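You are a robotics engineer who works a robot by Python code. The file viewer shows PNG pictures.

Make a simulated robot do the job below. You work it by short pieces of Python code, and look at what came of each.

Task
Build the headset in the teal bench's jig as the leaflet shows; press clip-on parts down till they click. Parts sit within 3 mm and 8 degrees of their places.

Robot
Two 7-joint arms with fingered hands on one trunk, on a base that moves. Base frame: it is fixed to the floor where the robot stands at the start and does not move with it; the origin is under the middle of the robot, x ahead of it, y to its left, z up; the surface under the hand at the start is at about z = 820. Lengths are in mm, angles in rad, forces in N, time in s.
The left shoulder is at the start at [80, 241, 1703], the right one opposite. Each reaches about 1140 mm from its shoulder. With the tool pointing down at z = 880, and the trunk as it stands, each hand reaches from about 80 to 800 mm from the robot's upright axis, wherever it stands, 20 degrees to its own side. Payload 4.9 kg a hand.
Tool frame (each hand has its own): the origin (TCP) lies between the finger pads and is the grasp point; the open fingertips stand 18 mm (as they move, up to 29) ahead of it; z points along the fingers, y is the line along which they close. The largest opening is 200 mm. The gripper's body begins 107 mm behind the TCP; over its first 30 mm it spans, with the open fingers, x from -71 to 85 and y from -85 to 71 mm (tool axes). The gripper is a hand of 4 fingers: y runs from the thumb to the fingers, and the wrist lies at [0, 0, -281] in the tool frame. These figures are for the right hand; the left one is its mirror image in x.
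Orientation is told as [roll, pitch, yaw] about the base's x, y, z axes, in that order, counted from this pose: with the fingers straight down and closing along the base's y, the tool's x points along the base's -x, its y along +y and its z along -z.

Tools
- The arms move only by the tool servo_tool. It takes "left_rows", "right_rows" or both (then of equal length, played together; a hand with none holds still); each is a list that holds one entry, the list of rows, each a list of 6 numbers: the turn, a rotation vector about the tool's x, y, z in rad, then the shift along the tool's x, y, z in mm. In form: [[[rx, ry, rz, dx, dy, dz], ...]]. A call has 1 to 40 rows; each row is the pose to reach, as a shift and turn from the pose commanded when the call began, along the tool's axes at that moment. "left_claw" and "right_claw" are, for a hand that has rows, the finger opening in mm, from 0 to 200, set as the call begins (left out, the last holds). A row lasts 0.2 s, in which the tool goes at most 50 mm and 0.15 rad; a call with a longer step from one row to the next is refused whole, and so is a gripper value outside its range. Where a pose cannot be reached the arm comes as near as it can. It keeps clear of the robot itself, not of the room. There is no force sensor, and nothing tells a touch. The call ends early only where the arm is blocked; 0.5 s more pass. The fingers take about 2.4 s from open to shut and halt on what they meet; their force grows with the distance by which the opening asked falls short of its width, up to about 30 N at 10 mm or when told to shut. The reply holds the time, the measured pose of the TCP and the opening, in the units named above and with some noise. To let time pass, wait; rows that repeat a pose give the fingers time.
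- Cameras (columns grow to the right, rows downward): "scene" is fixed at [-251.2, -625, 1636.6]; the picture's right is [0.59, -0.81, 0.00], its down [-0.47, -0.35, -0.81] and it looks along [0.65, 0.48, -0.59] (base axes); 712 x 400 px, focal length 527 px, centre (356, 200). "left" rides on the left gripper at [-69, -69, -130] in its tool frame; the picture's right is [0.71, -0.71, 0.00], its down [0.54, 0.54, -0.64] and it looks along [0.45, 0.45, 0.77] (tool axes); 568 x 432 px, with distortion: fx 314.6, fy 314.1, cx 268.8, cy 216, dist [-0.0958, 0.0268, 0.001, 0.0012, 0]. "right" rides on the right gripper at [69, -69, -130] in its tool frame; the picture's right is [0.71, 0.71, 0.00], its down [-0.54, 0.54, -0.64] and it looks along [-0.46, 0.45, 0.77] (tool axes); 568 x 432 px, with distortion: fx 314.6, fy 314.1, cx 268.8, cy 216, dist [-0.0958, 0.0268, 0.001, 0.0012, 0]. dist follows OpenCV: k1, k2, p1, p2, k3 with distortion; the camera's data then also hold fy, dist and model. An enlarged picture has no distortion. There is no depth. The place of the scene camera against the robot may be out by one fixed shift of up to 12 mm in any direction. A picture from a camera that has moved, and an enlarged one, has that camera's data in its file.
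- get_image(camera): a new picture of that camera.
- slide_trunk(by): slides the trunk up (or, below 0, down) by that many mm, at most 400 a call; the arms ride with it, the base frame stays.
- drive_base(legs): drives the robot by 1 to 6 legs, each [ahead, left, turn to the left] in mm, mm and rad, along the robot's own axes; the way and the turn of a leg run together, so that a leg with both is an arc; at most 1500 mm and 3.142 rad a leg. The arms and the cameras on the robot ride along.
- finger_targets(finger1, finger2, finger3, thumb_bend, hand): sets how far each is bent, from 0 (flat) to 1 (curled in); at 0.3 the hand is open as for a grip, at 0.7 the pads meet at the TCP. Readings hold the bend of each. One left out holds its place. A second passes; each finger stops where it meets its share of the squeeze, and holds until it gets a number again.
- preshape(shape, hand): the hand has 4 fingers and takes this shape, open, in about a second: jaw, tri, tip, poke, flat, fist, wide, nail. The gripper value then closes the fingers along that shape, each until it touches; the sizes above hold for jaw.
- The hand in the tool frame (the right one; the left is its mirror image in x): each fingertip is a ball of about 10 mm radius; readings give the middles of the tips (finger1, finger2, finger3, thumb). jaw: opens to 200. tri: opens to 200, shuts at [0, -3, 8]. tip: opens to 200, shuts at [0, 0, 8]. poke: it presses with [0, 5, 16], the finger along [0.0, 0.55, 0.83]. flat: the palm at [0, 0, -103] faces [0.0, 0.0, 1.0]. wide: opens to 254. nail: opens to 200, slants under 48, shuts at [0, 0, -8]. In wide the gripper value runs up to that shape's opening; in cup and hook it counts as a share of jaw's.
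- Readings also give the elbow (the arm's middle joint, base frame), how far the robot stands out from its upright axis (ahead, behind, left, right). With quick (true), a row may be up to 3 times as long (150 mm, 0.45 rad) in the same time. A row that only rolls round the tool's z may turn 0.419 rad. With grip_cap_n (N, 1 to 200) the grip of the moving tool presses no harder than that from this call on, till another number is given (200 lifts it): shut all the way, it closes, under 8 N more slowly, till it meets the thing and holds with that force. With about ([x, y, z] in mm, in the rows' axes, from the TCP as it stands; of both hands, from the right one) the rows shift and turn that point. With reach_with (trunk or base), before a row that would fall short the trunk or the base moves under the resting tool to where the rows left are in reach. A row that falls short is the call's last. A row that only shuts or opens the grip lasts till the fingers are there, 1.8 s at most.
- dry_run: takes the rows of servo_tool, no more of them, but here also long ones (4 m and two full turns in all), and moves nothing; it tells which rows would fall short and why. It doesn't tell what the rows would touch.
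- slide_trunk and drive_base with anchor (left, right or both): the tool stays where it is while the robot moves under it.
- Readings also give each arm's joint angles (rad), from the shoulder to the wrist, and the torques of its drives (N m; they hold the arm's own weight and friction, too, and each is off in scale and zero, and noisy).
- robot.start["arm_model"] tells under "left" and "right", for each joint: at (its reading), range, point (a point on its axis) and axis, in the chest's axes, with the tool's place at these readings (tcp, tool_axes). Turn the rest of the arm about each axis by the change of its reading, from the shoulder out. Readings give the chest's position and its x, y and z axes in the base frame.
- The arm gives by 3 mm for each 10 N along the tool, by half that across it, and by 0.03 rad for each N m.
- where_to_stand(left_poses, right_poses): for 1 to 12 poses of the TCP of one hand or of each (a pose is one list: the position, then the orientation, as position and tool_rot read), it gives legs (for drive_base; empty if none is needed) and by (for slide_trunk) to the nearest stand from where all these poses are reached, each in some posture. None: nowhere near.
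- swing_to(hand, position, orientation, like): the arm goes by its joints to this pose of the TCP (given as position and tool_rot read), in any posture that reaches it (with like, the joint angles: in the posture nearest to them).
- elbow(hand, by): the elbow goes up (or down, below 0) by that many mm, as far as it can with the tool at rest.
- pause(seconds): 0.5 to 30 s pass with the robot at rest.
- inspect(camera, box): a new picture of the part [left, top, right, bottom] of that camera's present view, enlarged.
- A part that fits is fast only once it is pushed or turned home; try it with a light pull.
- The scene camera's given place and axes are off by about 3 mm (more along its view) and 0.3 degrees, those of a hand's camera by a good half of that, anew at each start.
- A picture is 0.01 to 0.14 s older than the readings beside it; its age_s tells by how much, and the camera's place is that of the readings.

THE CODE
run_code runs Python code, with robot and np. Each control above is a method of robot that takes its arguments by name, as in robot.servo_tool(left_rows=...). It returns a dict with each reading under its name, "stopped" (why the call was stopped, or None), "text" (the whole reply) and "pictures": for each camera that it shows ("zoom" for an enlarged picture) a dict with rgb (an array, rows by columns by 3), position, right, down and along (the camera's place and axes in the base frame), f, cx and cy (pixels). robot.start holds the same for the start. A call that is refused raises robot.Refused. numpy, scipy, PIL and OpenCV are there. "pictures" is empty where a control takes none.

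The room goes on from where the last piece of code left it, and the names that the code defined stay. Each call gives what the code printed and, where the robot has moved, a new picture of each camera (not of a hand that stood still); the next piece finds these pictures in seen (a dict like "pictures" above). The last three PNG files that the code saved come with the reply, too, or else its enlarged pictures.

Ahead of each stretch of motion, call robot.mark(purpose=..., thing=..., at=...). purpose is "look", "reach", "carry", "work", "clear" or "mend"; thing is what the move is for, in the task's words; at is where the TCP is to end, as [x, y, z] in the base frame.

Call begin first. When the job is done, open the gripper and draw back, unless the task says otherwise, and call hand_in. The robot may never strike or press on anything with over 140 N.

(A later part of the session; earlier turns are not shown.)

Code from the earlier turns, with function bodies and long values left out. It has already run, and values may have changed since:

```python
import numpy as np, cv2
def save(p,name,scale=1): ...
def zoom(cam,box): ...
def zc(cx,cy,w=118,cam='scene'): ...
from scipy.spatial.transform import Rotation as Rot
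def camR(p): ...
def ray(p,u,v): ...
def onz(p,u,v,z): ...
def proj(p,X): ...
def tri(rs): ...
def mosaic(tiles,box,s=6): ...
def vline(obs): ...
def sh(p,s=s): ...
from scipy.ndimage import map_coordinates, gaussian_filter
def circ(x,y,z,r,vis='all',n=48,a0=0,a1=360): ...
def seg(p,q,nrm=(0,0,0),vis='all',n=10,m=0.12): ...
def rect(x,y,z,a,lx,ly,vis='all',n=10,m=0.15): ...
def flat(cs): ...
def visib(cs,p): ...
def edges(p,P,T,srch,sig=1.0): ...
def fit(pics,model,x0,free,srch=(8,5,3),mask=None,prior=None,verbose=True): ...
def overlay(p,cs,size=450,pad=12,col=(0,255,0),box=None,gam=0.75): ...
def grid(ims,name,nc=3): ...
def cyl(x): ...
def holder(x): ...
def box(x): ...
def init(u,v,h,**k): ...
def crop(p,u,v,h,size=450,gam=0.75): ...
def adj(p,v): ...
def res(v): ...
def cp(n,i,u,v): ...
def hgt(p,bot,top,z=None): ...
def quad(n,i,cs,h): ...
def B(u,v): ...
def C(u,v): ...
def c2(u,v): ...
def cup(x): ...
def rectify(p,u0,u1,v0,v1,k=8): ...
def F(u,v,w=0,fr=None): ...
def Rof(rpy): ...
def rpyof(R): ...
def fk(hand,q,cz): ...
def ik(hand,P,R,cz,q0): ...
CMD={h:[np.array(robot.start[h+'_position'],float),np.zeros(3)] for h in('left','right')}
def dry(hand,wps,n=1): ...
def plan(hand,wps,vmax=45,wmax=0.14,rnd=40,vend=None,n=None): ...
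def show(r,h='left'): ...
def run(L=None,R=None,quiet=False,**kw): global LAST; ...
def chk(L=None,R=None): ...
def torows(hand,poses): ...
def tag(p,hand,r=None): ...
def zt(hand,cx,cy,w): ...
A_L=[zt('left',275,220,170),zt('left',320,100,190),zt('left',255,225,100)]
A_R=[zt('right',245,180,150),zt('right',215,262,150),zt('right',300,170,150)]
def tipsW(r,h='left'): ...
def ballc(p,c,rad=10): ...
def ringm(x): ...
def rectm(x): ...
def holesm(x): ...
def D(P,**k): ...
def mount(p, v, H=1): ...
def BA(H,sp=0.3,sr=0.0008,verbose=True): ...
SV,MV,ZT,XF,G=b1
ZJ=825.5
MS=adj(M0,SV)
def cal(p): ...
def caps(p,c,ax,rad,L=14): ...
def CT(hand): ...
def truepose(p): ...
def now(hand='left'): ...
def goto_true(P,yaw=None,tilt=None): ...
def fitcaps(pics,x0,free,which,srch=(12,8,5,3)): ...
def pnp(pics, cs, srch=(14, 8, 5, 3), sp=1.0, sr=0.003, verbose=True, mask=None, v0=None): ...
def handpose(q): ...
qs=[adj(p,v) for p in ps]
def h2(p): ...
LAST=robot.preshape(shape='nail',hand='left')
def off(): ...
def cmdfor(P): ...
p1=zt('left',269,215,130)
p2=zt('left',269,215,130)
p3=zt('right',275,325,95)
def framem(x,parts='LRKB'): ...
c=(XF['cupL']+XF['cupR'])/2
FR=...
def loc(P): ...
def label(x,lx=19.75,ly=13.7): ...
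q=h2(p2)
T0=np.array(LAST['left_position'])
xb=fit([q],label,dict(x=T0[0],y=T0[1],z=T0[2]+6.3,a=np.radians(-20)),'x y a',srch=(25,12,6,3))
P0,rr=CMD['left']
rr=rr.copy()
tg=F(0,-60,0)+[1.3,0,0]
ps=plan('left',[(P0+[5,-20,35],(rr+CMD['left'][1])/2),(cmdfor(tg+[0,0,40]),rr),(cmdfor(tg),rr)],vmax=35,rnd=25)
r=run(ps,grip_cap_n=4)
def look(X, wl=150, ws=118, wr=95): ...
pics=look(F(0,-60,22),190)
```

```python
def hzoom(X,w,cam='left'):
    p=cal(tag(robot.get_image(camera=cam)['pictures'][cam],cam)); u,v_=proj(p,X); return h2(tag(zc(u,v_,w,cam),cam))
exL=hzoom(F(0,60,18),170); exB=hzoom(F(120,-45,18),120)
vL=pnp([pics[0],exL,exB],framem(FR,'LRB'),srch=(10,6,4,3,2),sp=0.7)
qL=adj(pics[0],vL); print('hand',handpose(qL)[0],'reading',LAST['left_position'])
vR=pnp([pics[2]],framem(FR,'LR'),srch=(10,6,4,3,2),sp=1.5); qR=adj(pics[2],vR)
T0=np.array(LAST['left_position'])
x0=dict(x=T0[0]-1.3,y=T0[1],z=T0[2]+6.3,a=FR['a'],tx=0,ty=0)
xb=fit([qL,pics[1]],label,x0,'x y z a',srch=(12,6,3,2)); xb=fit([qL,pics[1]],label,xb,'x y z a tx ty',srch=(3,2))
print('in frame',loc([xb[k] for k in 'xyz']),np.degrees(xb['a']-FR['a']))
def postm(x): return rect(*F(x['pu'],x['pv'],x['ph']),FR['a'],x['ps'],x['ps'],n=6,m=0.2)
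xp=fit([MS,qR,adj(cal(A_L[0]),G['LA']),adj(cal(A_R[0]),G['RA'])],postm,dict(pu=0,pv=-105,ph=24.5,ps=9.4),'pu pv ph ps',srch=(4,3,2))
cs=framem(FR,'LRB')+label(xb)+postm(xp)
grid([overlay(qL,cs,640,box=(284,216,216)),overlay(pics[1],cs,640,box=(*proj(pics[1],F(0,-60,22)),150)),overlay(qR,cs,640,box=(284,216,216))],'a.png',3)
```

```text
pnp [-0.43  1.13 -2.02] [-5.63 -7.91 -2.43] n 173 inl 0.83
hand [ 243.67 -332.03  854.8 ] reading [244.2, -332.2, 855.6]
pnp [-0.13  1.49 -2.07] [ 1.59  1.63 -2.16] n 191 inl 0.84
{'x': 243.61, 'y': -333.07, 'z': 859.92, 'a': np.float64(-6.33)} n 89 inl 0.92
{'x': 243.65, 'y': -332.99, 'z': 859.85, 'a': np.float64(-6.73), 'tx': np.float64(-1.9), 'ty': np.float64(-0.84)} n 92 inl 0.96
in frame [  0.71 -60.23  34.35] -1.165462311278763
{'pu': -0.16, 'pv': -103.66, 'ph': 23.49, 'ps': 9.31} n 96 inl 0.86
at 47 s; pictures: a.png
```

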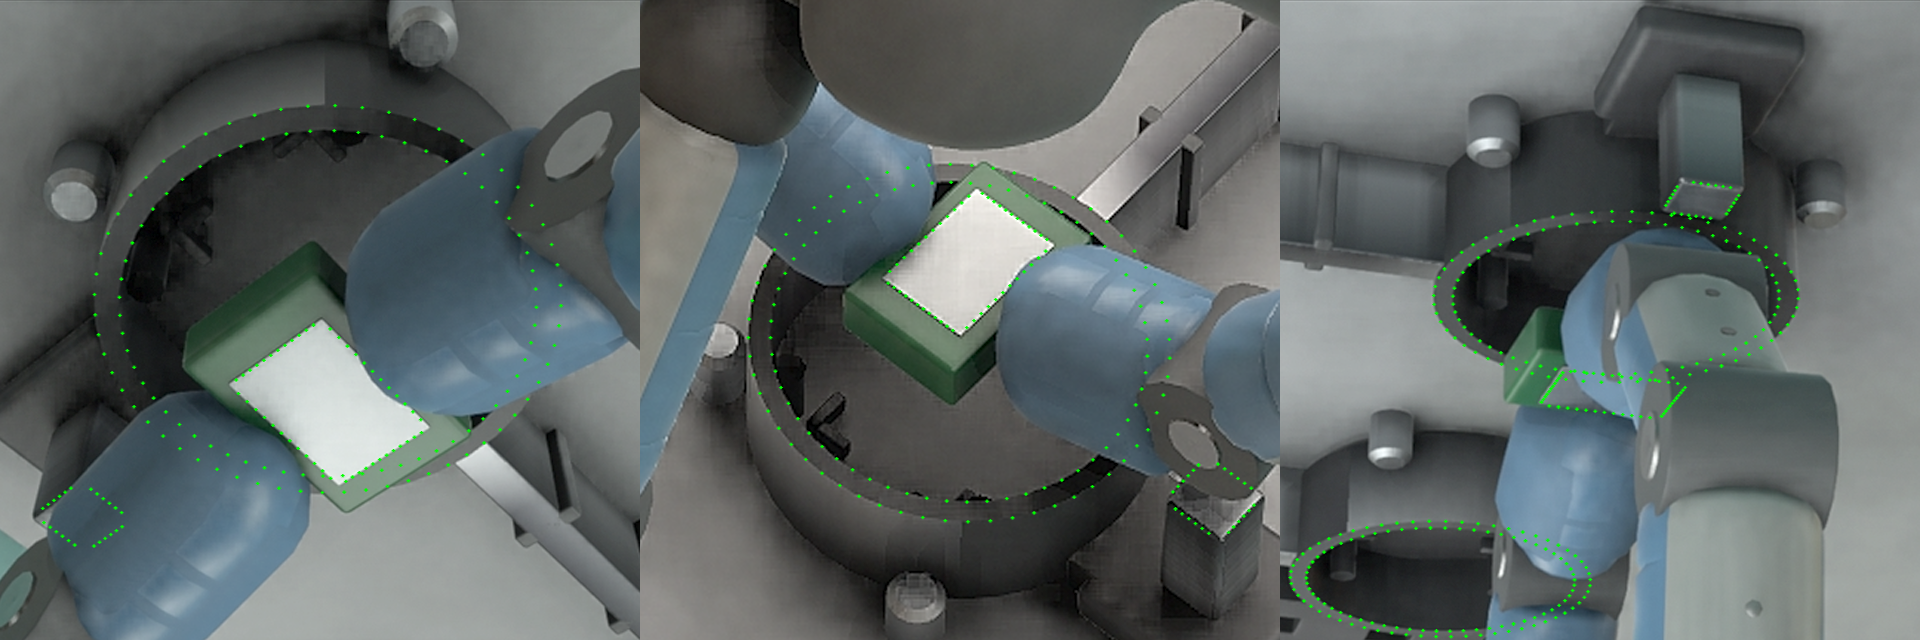

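```python
FR.update(pv=-104.0,ph=23.8)
def Fv(du,dv,dw=0): return F(du,dv,dw)-F(0,0,0)
def nudge(du,dv,dw,da=0,vmax=10,hold=0,**kw):
    P0,rr=CMD['left']; ps=plan('left',[(P0+Fv(du,dv,dw),rr+[0,0,np.radians(da)])],vmax=vmax)
    r=run(ps+[ps[-1]]*hold,**kw); print('tips',r['left_fingertips'],'tq',r['left_joint torques']); return r
def measure(model,x0,free,X,parts='LRB',srch=(10,6,3,2),useR=False,wl=170,extra=None,fm=None,regS=False):
    global pics,qs
    pics=look(X,wl); cs=fm if fm is not None else framem(FR,parts)
    ex=[hzoom(E,170) for E in (extra or [])]
    v=pnp([pics[0]]+ex,cs,srch=(12,7,4,3,2),sp=0.8); qL=adj(pics[0],v)
    v=pnp([pics[2]],cs,srch=(10,6,4,3,2),sp=1.5); qR=adj(pics[2],v)
    qs=[qL,pics[1],qR]; print('hand by picture - reading',handpose(qL)[0]-LAST['left_position'])
    x=fit(qs if useR else qs[:2],model,x0,free,srch=srch)
    print('in frame',loc([x[k] for k in 'xyz']),'turn',round(np.degrees(x.get('a',FR['a'])-FR['a']),2))
    c2=cs+model(x)
    grid([overlay(qs[0],c2,640,box=(284,216,216)),overlay(qs[1],c2,640,box=(*proj(qs[1],X),140)),overlay(qs[2],c2,640,box=(*proj(qs[2],X),190))],'a.png',3)
    return x
T0=np.array(LAST['left_position'])
nudge(-0.7,0.2,-9.0,1.0)
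d=np.array(LAST['left_position'])-T0
xb=measure(label,dict(xb,x=xb['x']+d[0],y=xb['y']+d[1],z=xb['z']+d[2],a=FR['a']),'x y z a',F(0,-60,20),extra=[F(0,60,18)])
```

```text
left t 48.0 pos [ 243.1 -333.7  849.6] -cmd [-2.69 -1.08  3.4 ] rot err mrad [ -1.07 -11.99  -5.11] w 15.2 stopped None
tips [[-125.9, 0.5, 1.9], [0.2, 17.9, -8.2], [129.2, 1.1, -0.1], [0.4, -16.8, -8.1]] tq [-1.18, 17.93, 5.58, 4.66, 0.19, -0.23, 0.21]
pnp [ 0.24  2.32 -1.26] [-2.32 -0.09 -3.3 ] n 156 inl 0.93
pnp [-0.31  1.24 -1.82] [ 1.3   1.19 -2.36] n 168 inl 0.88
hand by picture - reading [-0.94  1.71 -0.82]
{'x': 242.58, 'y': -332.93, 'z': 853.8, 'a': np.float64(-3.75)} n 90 inl 0.98
in frame [ -0.36 -60.27  28.3 ] turn 1.81
at 48 s; pictures: scene, left, a.png
```

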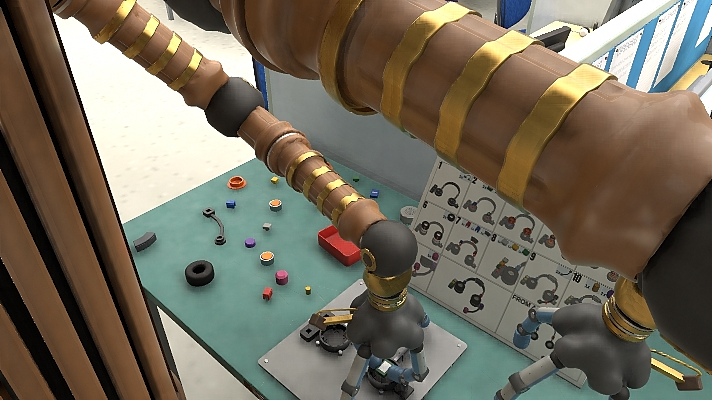

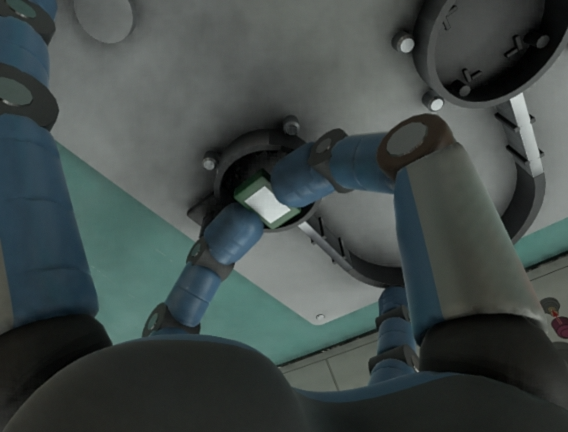

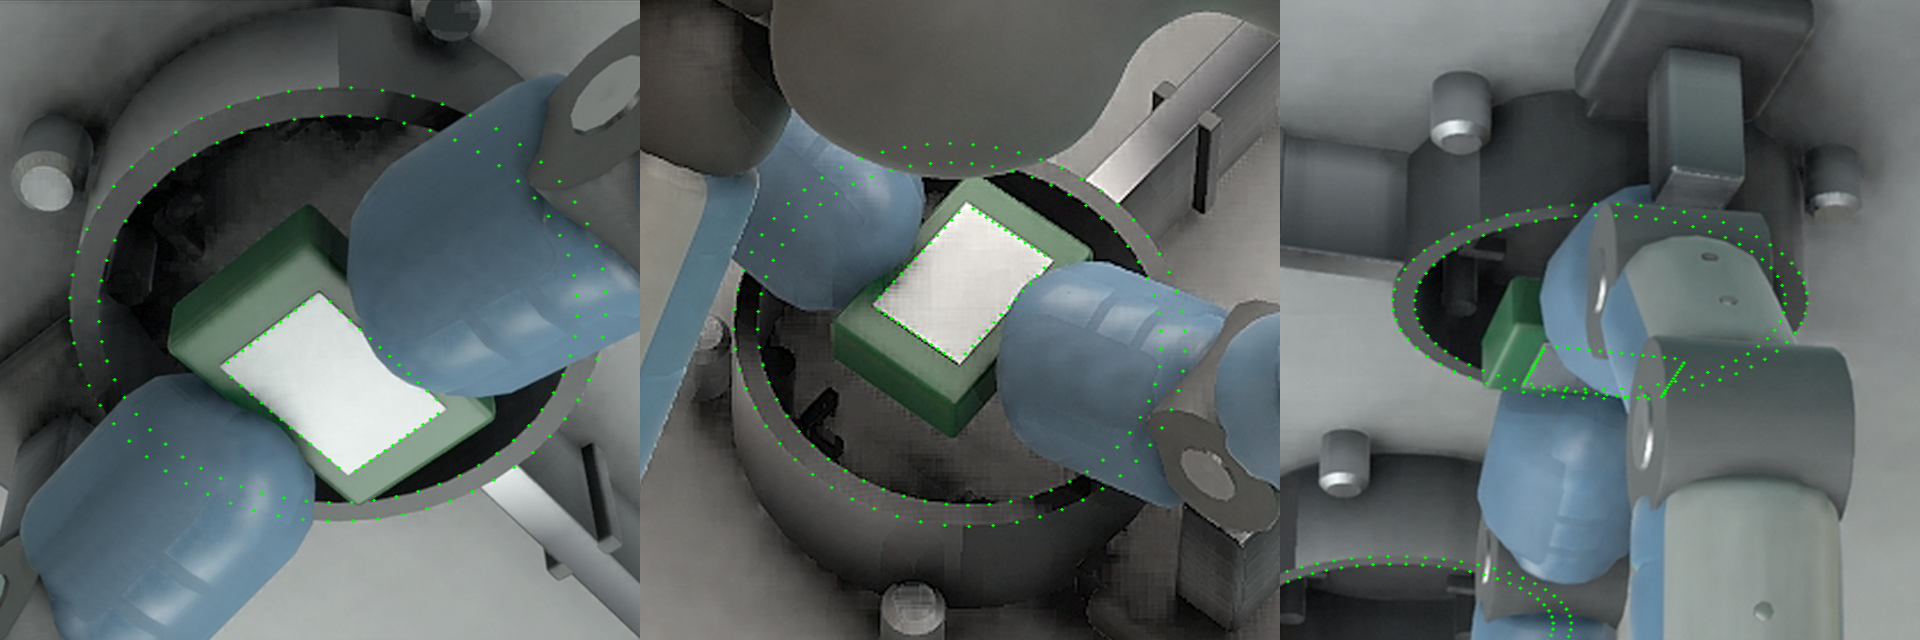

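```python
T0=np.array(LAST['left_position'])
nudge(0.0,0.0,0.0,-1.2,hold=3,grip_cap_n=2)
d=np.array(LAST['left_position'])-T0
xb=measure(label,dict(xb,x=xb['x']+d[0],y=xb['y']+d[1],z=xb['z']+d[2],a=FR['a']),'x y z a',F(0,-60,20),extra=[F(0,60,18)])
```

```text
left t 49.3 pos [ 243.6 -332.   847.8] -cmd [-2.19  0.62  1.6 ] rot err mrad [-1.92  3.05 -1.16] w 16.1 stopped None
tips [[-133.6, -0.2, -4.9], [-0.4, 19.1, -8.4], [135.8, -0.3, -5.3], [0.4, -16.8, -8.1]] tq [-0.96, 19.4, 6.86, 5.91, -0.06, -0.04, 0.05]
pnp [ 0.32  0.85 -1.41] [-1.87 -1.76 -7.4 ] n 150 inl 0.96
pnp [-2.56  0.65 -2.08] [ 1.51  1.53 -8.4 ] n 159 inl 0.85
hand by picture - reading [-0.94  0.06 -0.87]
{'x': 242.58, 'y': -332.36, 'z': 852.45, 'a': np.float64(-6.98)} n 92 inl 0.84
in frame [ -0.41 -59.71  26.95] turn -1.41
at 49 s; pictures: scene, a.png
```

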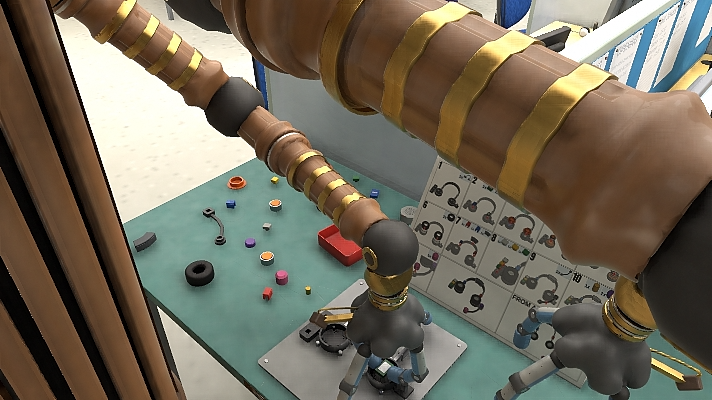

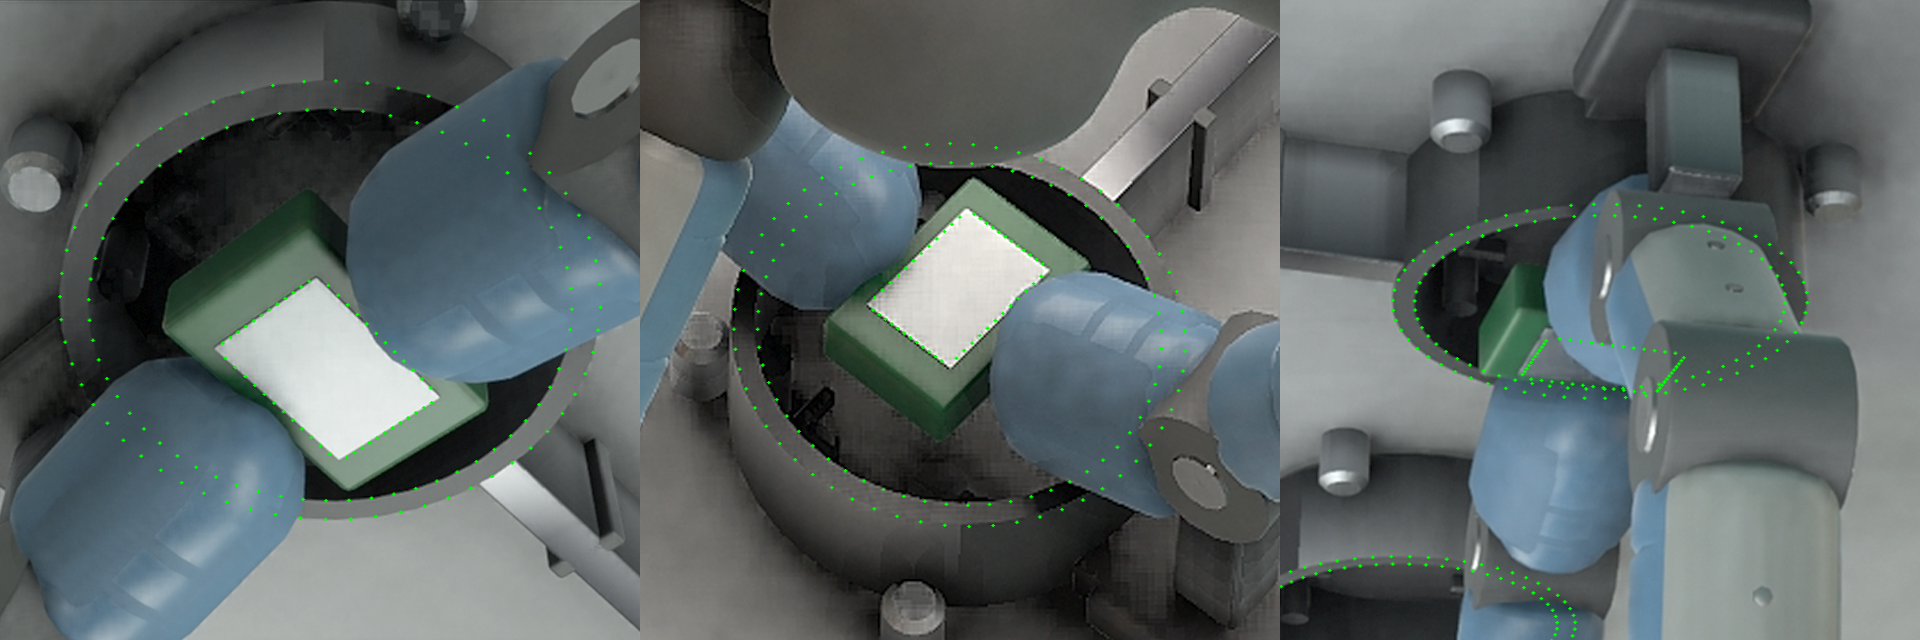

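```python
T0=np.array(LAST['left_position'])
nudge(0.4,-0.3,-4.0,1.2)
d=np.array(LAST['left_position'])-T0
xb=measure(label,dict(xb,x=xb['x']+d[0],y=xb['y']+d[1],z=xb['z']+d[2],a=FR['a']),'x y z a tx ty',F(0,-60,20),extra=[F(0,60,18)])
```

```text
left t 50.1 pos [ 244.  -334.6  844.8] -cmd [-2.16 -1.64  2.6 ] rot err mrad [-2.    0.01 -2.1 ] w 16.8 stopped None
tips [[-136.2, -0.1, -5.5], [0.1, 17.3, -9.4], [136.4, -0.5, -7.2], [0.0, -17.3, -7.5]] tq [-1.16, 18.94, 6.1, 4.87, -0.35, -0.05, 0.12]
pnp [-0.08  2.29  0.01] [-2.6  -0.94 -8.52] n 148 inl 0.97
pnp [-2.32  0.65 -1.94] [ 1.36  1.4  -8.04] n 158 inl 0.82
hand by picture - reading [-1.51  1.29  0.55]
{'x': 242.42, 'y': -333.03, 'z': 851.12, 'a': np.float64(-4.98), 'tx': np.float64(-3.93), 'ty': np.float64(-0.58)} n 92 inl 0.96
in frame [ -0.51 -60.39  25.62] turn 0.59
at 50 s; pictures: scene, a.png
```

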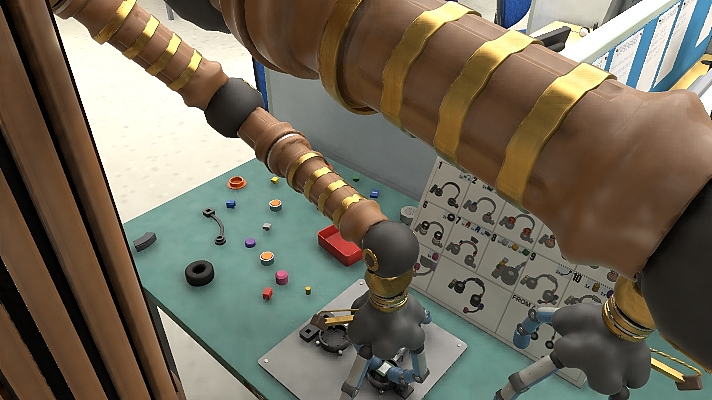

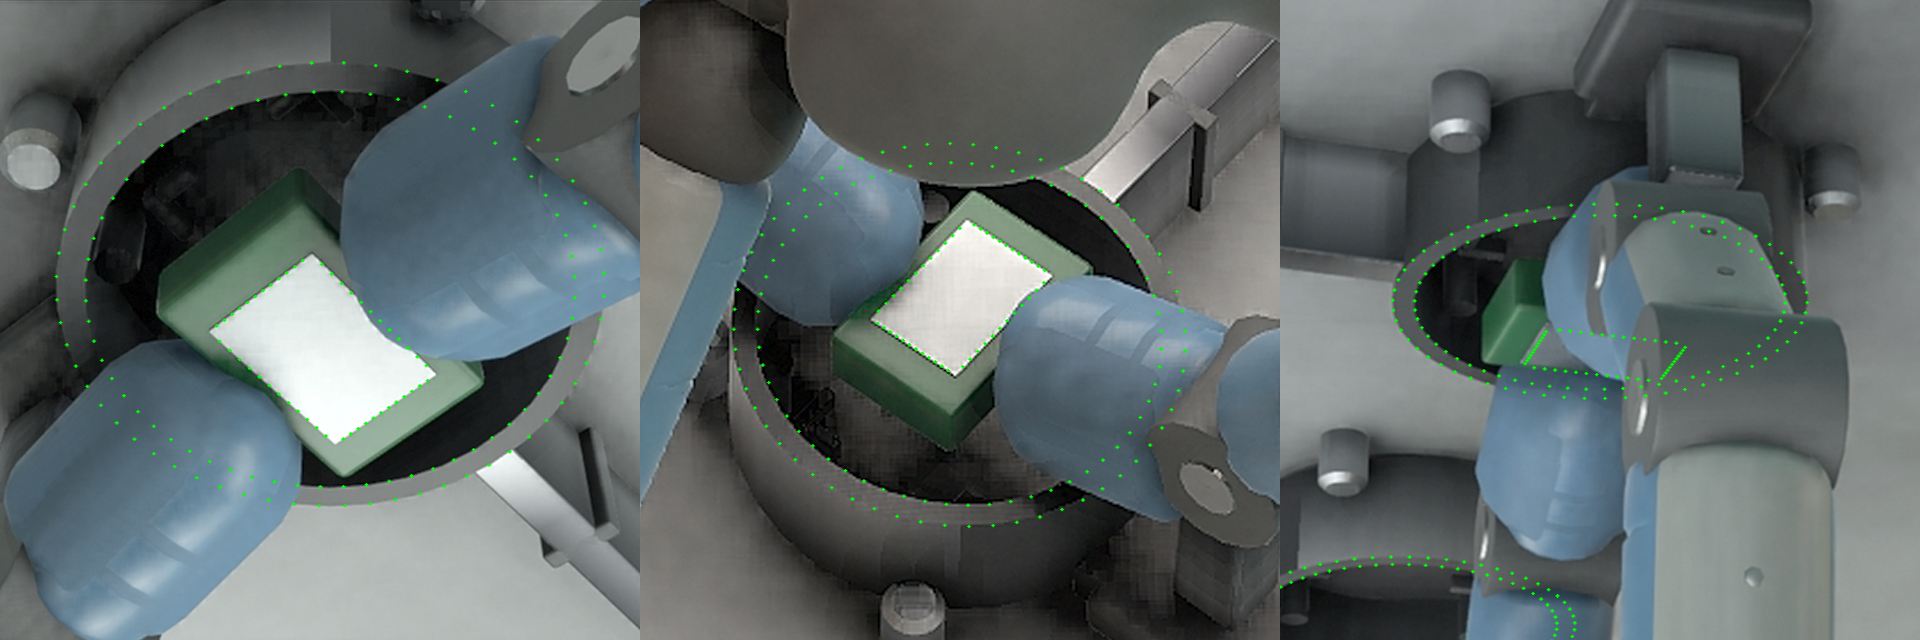

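```python
T0=np.array(LAST['left_position'])
nudge(0.3,0.1,1.6,0)
d=np.array(LAST['left_position'])-T0
xb=measure(label,dict(xb,x=xb['x']+d[0],y=xb['y']+d[1],z=xb['z']+d[2],a=FR['a']),'x y z a tx ty',F(0,-60,20),extra=[F(0,60,18)])
```

```text
left t 50.5 pos [ 244.4 -334.4  845.1] -cmd [-2.06 -1.51  1.3 ] rot err mrad [-2.    0.01 -2.1 ] w 16.5 stopped None
tips [[-136.2, -0.1, -5.5], [-1.4, 17.4, -7.9], [135.5, -0.3, -5.8], [0.0, -17.3, -7.5]] tq [-1.76, 19.36, 6.17, 5.2, -0.31, -0.24, 0.08]
pnp [ 0.01  2.5  -0.11] [-2.66 -2.24 -9.86] n 148 inl 0.95
pnp [-2.96  0.43 -1.94] [  1.42   3.07 -10.47] n 158 inl 0.85
hand by picture - reading [-1.34  1.4   0.52]
{'x': 242.92, 'y': -332.98, 'z': 850.93, 'a': np.float64(-6.05), 'tx': np.float64(-2.7), 'ty': np.float64(-0.37)} n 92 inl 0.98
in frame [ -0.02 -60.29  25.43] turn -0.48
at 51 s; pictures: scene, a.png
```

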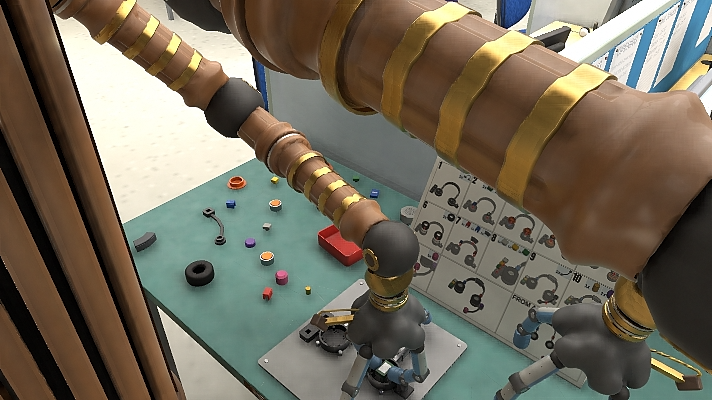

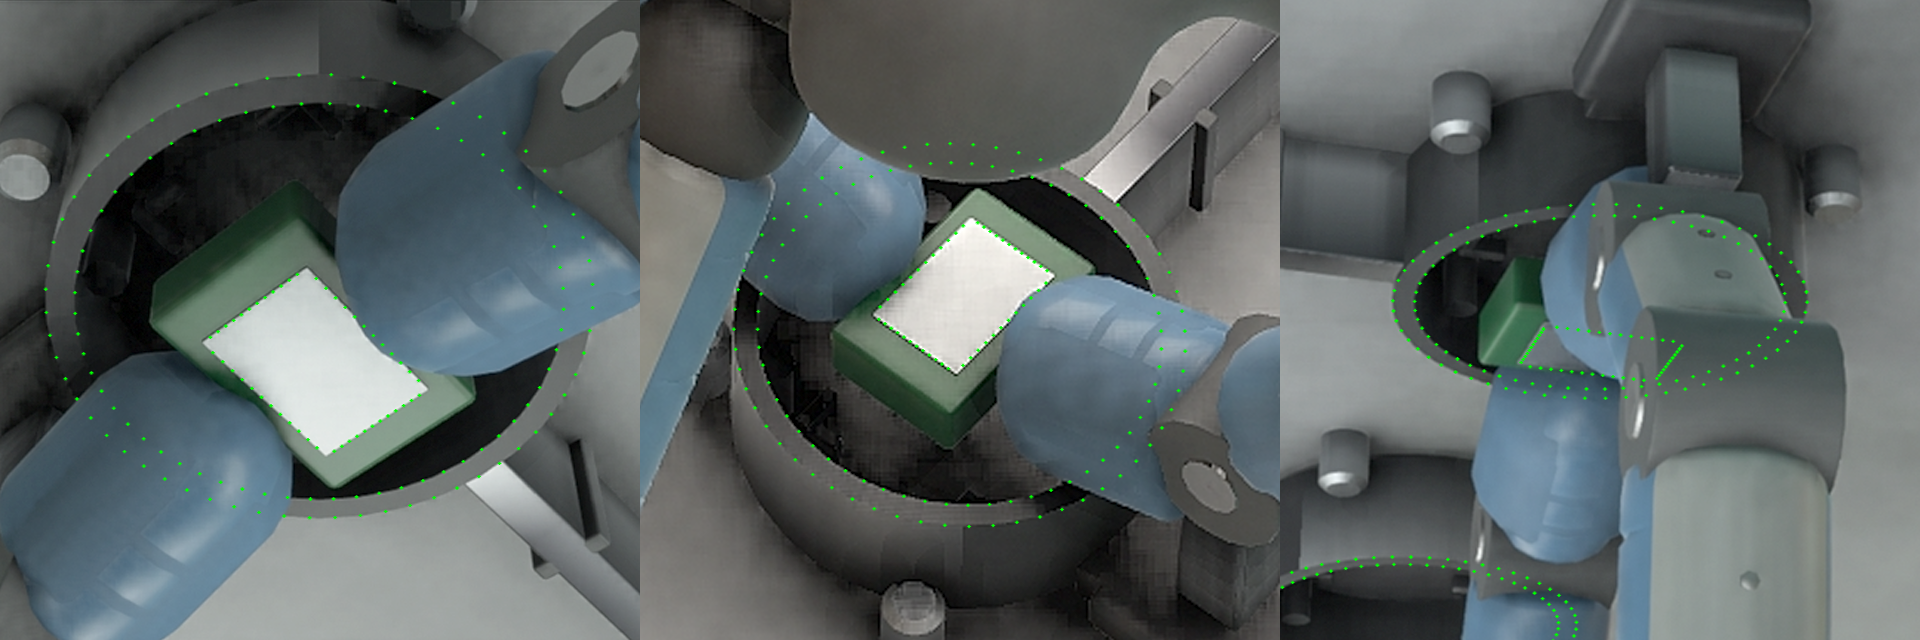

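```python
robot.mark(purpose='clear',thing='green board',at=[244.0,-333.0,880.0])
r=run([tuple(CMD['left'])]*3,left_claw=24); print(r['left_fingertips'])
P0,rr=CMD['left']
r=run(plan('left',[(P0+[0,0,35],rr)],vmax=20))
pics=look(F(0,-60,8),150)
grid([crop(pics[0],284,216,216,640,0.6),crop(pics[1],*proj(pics[1],F(0,-60,10)),110,640,0.6),crop(pics[2],284,216,216,640)],'a.png',3)
```

```text
left t 52.2 pos [ 244.6 -333.9  845. ] -cmd [-1.86 -1.01  1.2 ] rot err mrad [-4.    0.02 -2.1 ] w 24.9 stopped None
[[-136.2, -0.1, -5.5], [-0.5, 21.9, -9.2], [135.5, -0.3, -5.8], [-0.8, -20.8, -7.8]]
left t 53.5 pos [ 245.1 -334.2  879.7] -cmd [-1.36 -1.31  0.9 ] rot err mrad [-1.   0.  -2.1] w 23.8 stopped None
at 54 s; pictures: scene, left, a.png
```

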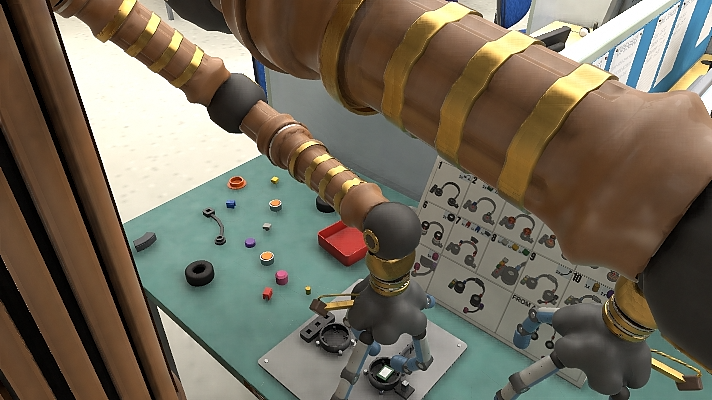

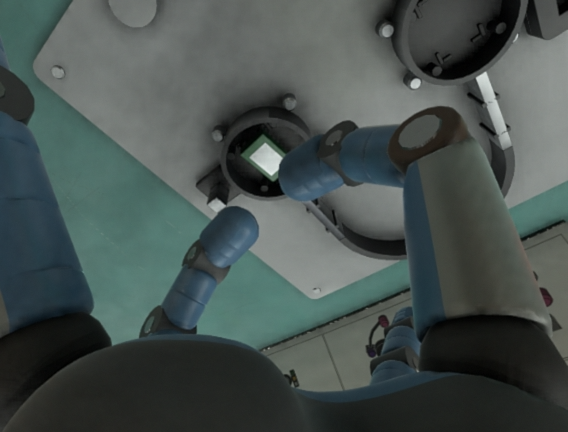

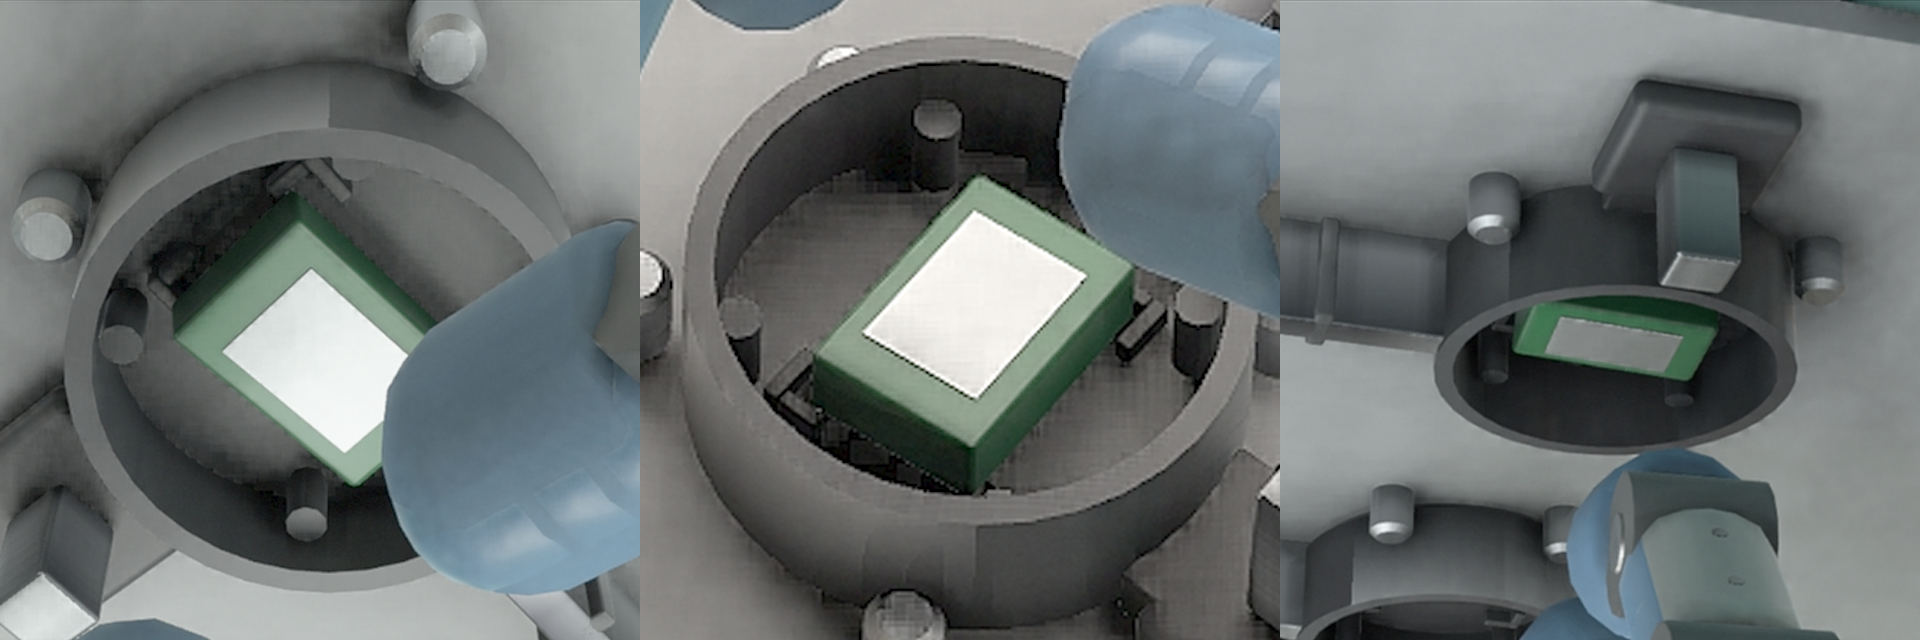

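```python
P=F(0,-60,11)
xb=measure(label,dict(x=P[0],y=P[1],z=P[2],a=FR['a'],tx=0,ty=0),'x y z a tx ty',F(0,-60,12),extra=[F(0,60,18)],useR=True,srch=(14,8,4,2))
def pegs(x): return [circ(*F(su*x['pu'],-60+sv*x['pv'],x['h']),x['r'],n=16) for su,sv in((1,1),(1,-1),(-1,1),(-1,-1))]
xq=fit([MS]+qs,pegs,dict(pu=16.3,pv=16.3,h=12,r=2.5),'pu pv h r',srch=(6,4,2))
```

```text
pnp [ 0.1  -0.82 -0.29] [ 2.67 -1.65 -5.55] n 83 inl 0.60
pnp [-2.5   1.62 -1.37] [ 0.38  1.78 -8.14] n 181 inl 0.92
hand by picture - reading [-1.03 -0.94 -0.08]
{'x': 243.3, 'y': -332.92, 'z': 837.31, 'a': np.float64(-2.4), 'tx': np.float64(11.93), 'ty': np.float64(3.8)} n 80 inl 0.74
in frame [  0.36 -60.2   11.81] turn 3.16
{'pu': 16.02, 'pv': 16.85, 'h': 11.95, 'r': 2.34} n 166 inl 0.70
at 54 s; pictures: a.png
```

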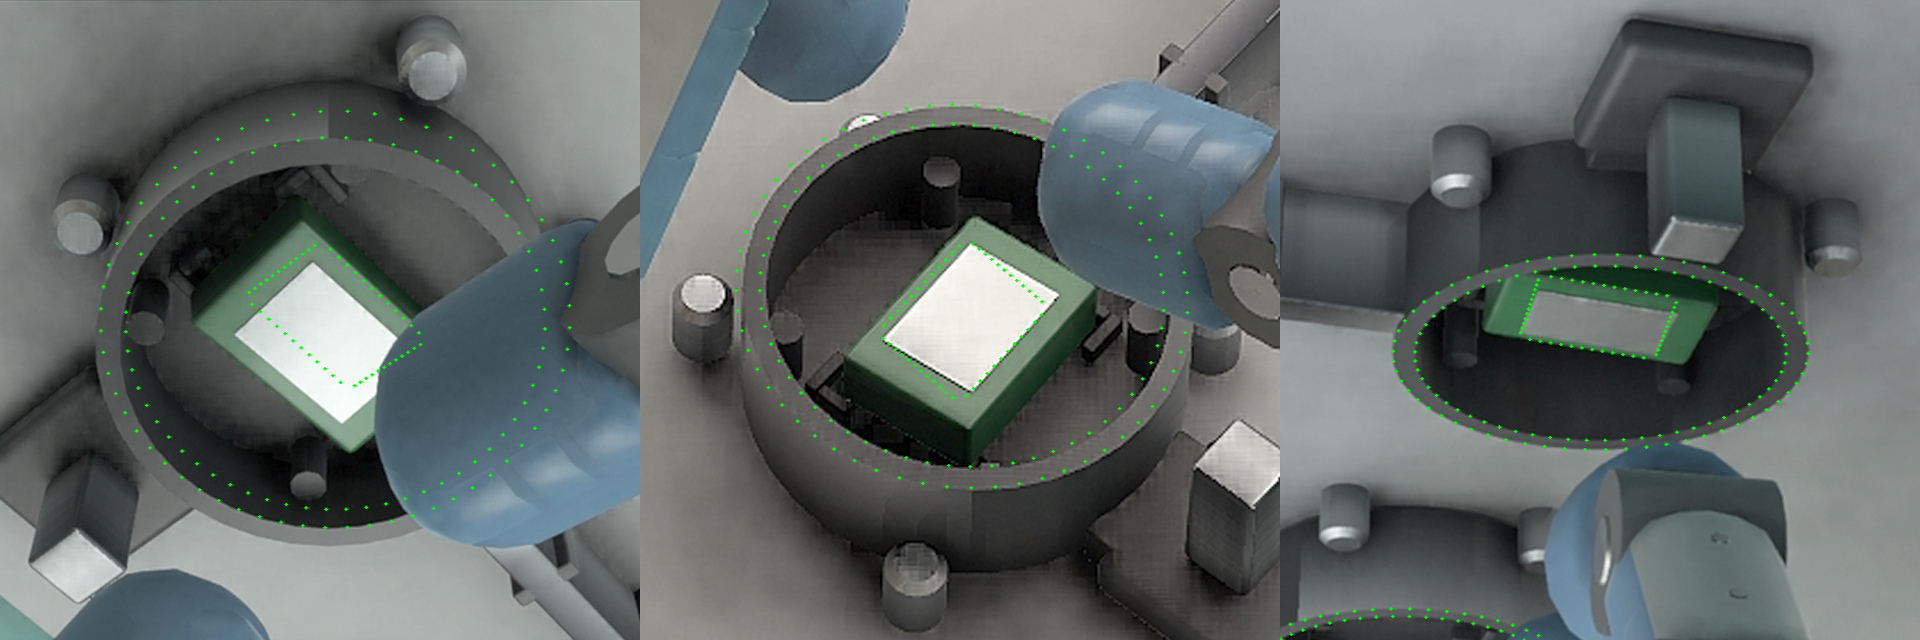

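```python
def gradim(p,sig=1.3):
    if '_gx' not in p:
        im=np.sqrt(p['rgb'].astype(np.float32)+4)*16
        p['_gx']=gaussian_filter(im,(sig,sig,0),order=(0,1,0)); p['_gy']=gaussian_filter(im,(sig,sig,0),order=(1,0,0))
    return p['_gx'],p['_gy']
def score(p,cs,shifts=None,sat=2.5,mask=None):
    P,T_=flat(cs); v=visib(cs,p)
    if mask is not None: v&=mask(p,P)
    P=P[v];T_=T_[v]; uv=proj(p,P); t=proj(p,P+0.2*T_)-uv; t/=np.linalg.norm(t,axis=1)[:,None]+1e-9; n=np.c_[-t[:,1],t[:,0]]
    gx,gy=gradim(p); H,W=gx.shape[:2]; shifts=np.zeros((1,2)) if shifts is None else shifts
    q=np.floor(uv[None]+shifts[:,None]).astype(int); ins=(q[...,0]>=0)&(q[...,0]<W)&(q[...,1]>=0)&(q[...,1]<H)
    a=np.clip(q[...,0],0,W-1);b=np.clip(q[...,1],0,H-1)
    gn=np.linalg.norm(gx[b,a]*n[None,:,0,None]+gy[b,a]*n[None,:,1,None],axis=-1); gt=np.linalg.norm(gx[b,a]*t[None,:,0,None]+gy[b,a]*t[None,:,1,None],axis=-1)
    return (np.tanh(np.maximum(gn-1.5*gt,0)/sat)*ins).sum(1)
def coarse(p,cs,X,mm=4.5,mask=None):
    R=camR(p); Z=(np.array(X)-p['position'])@R[2]; k=p['f']/Z; g=np.arange(-mm*k,mm*k,1.0); S_=np.stack(np.meshgrid(g,g),-1).reshape(-1,2)
    sc=score(p,cs,S_,mask=mask); s_=S_[sc.argmax()]; return (R[0]*s_[0]+R[1]*s_[1])/k
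def register(ps,cs,X,sp=1.2,sr=0.004,verbose=True):
    d=coarse(ps[0],cs,X); v=pnp(ps,cs,srch=(5,4,3,2),sp=sp,sr=sr,v0=np.r_[-d,0,0,0],verbose=verbose); return v
def fit2(ps,model,x0,free,mm=3.5,srch=(6,4,3,2),mask=None,prior=None):
    x=dict(x0); X=np.array([x[k] for k in 'xyz']); rs=[]
    for p in ps:
        Y=X+coarse(p,model(x),X,mm,mask); d=Y-p['position']; rs.append((p['position'],d/np.linalg.norm(d)))
    if 'z' in free.split() and len(ps)>1: Y,e=tri(rs)
    else: o_,d=rs[0]; Y=o_+d*(X[2]-o_[2])/d[2]
    x.update(zip('xyz',map(float,Y))); return fit(ps,model,x,free,srch=srch,mask=mask,prior=prior)
def measure(model,x0,free,X,parts='LRB',use='LS',wl=170,extra=None,fm=None,mm=3.5,mask=None,hs=140,hr=190,gam=0.7):
    global pics,qs
    pics=look(X,wl); cs=fm if fm is not None else framem(FR,parts)
    ex=[hzoom(E,170) for E in (extra or [])]
    qL=adj(pics[0],register([pics[0]]+ex,cs,X)); qR=adj(pics[2],register([pics[2]],cs,X,sp=2))
    qs=[qL,pics[1],qR]; print('hand by picture - reading',handpose(qL)[0]-LAST['left_position'])
    x=fit2([qs['LSR'.index(c)] for c in use],model,x0,free,mm=mm,mask=mask)
    print('in frame',loc([x[k] for k in 'xyz']),'turn',round(np.degrees(x.get('a',FR['a'])-FR['a']),2))
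    c2=cs+model(x)
    grid([overlay(qs[0],c2,640,box=(284,216,216),gam=gam),overlay(qs[1],c2,640,box=(*proj(qs[1],X),hs),gam=gam),overlay(qs[2],c2,640,box=(*proj(qs[2],X),hr),gam=gam)],'a.png',3)
    return x
xb=measure(label,dict(x=P[0],y=P[1],z=P[2],a=FR['a'],tx=0,ty=0),'x y z a tx ty',F(0,-60,12),extra=[F(0,60,18)],use='LSR')
xq=fit([MS]+qs,pegs,dict(pu=16.3,pv=16.3,h=12,r=2.5),'pu pv h r',srch=(6,4,2))
```

```text
pnp [-1.22  2.95 -0.67] [-1.73 -1.48 -8.36] n 176 inl 0.95
pnp [-2.31  1.66 -1.39] [ 0.38  2.   -7.75] n 180 inl 0.94
hand by picture - reading [-2.56  2.07 -0.16]
{'x': 243.41, 'y': -333.27, 'z': 838.71, 'a': np.float64(-1.69), 'tx': np.float64(0.32), 'ty': np.float64(4.33)} n 114 inl 0.81
in frame [  0.5  -60.54  13.21] turn 3.88
{'pu': 16.01, 'pv': 16.96, 'h': 11.9, 'r': 2.4} n 189 inl 0.77
at 54 s; pictures: a.png
```

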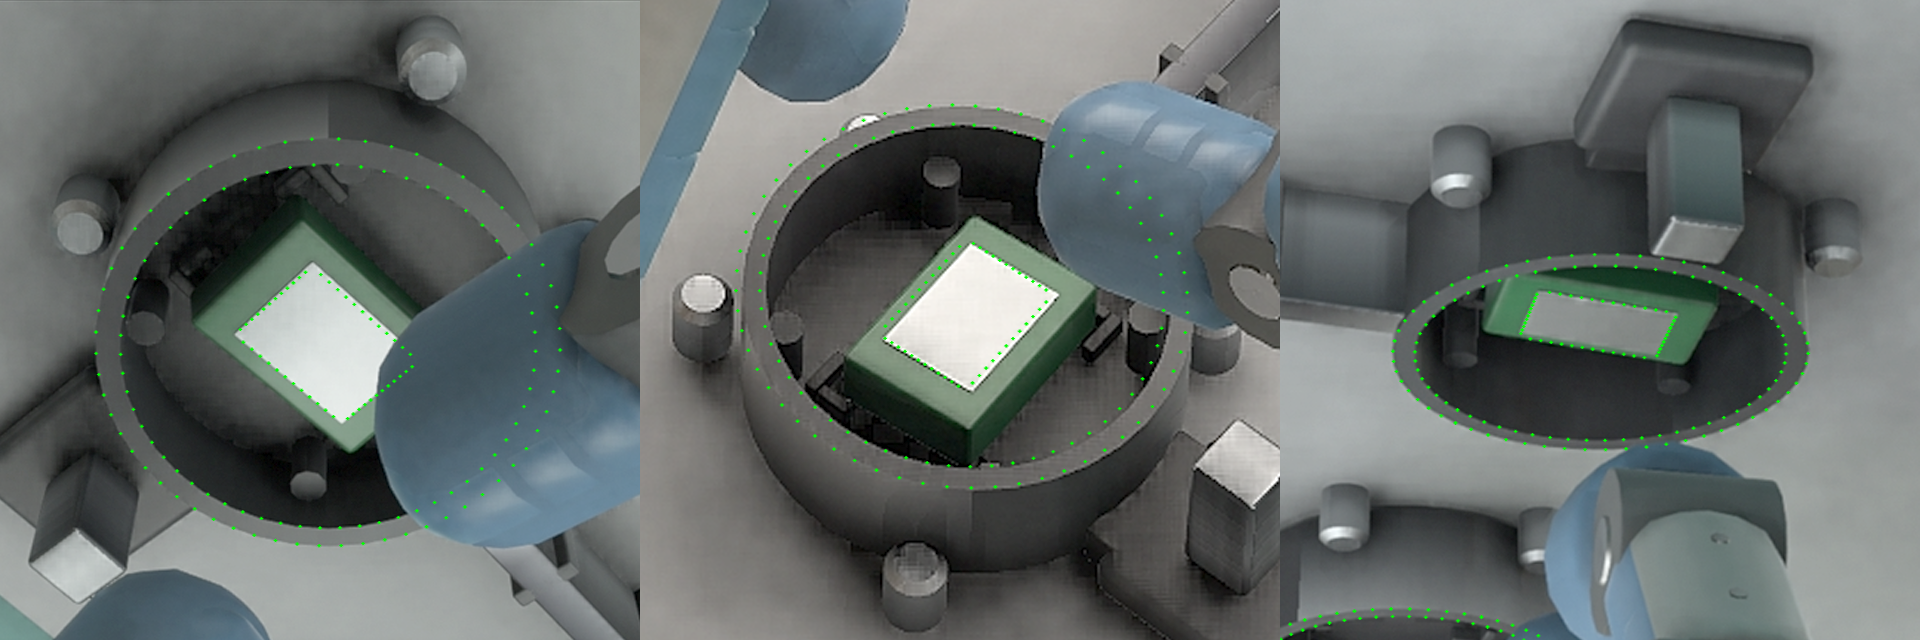

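```python
def refit_frame(parts='LRKPB',fm=None):
    global FR
    ps=[cal(zc(u,v_,118)) for u,v_ in((335,335),(392,370),(395,322))]
    FR=fit(ps,fm or (lambda x:framem(x,parts)),FR,'x y a',srch=(5,3,2)); return ps
ps=refit_frame()
grid([overlay(p,framem(FR,'LRKPB'),640,box=(356,200,200)) for p in ps],'b.png',3)
P=F(0,-60,12)
xb=measure(label,dict(x=P[0],y=P[1],z=P[2],a=FR['a']+0.05,tx=0,ty=0),'x y z a tx ty',F(0,-60,12),extra=[F(0,60,18)],use='LSR')
xq=fit(qs,pegs,dict(pu=16.3,pv=16.3,h=12,r=2.5),'pu pv h r',srch=(6,4,2))
```

```text
{'x': 248.66, 'y': -273.81, 'a': np.float64(-5.14)} n 403 inl 0.94
pnp [-1.33  1.48 -0.62] [-1.47 -0.96 -0.69] n 174 inl 0.95
pnp [ 0.57  1.33 -1.6 ] [ 0.73  2.09 -1.07] n 183 inl 0.95
hand by picture - reading [-2.21  1.16 -0.16]
{'x': 243.69, 'y': -333.98, 'z': 838.35, 'a': np.float64(-1.27), 'tx': np.float64(-2.95), 'ty': np.float64(4.44)} n 124 inl 1.00
in frame [  0.45 -60.37  12.85] turn 3.88
{'pu': 15.99, 'pv': 16.97, 'h': 11.89, 'r': 2.39} n 134 inl 0.93
at 54 s; pictures: b.png, a.png
```

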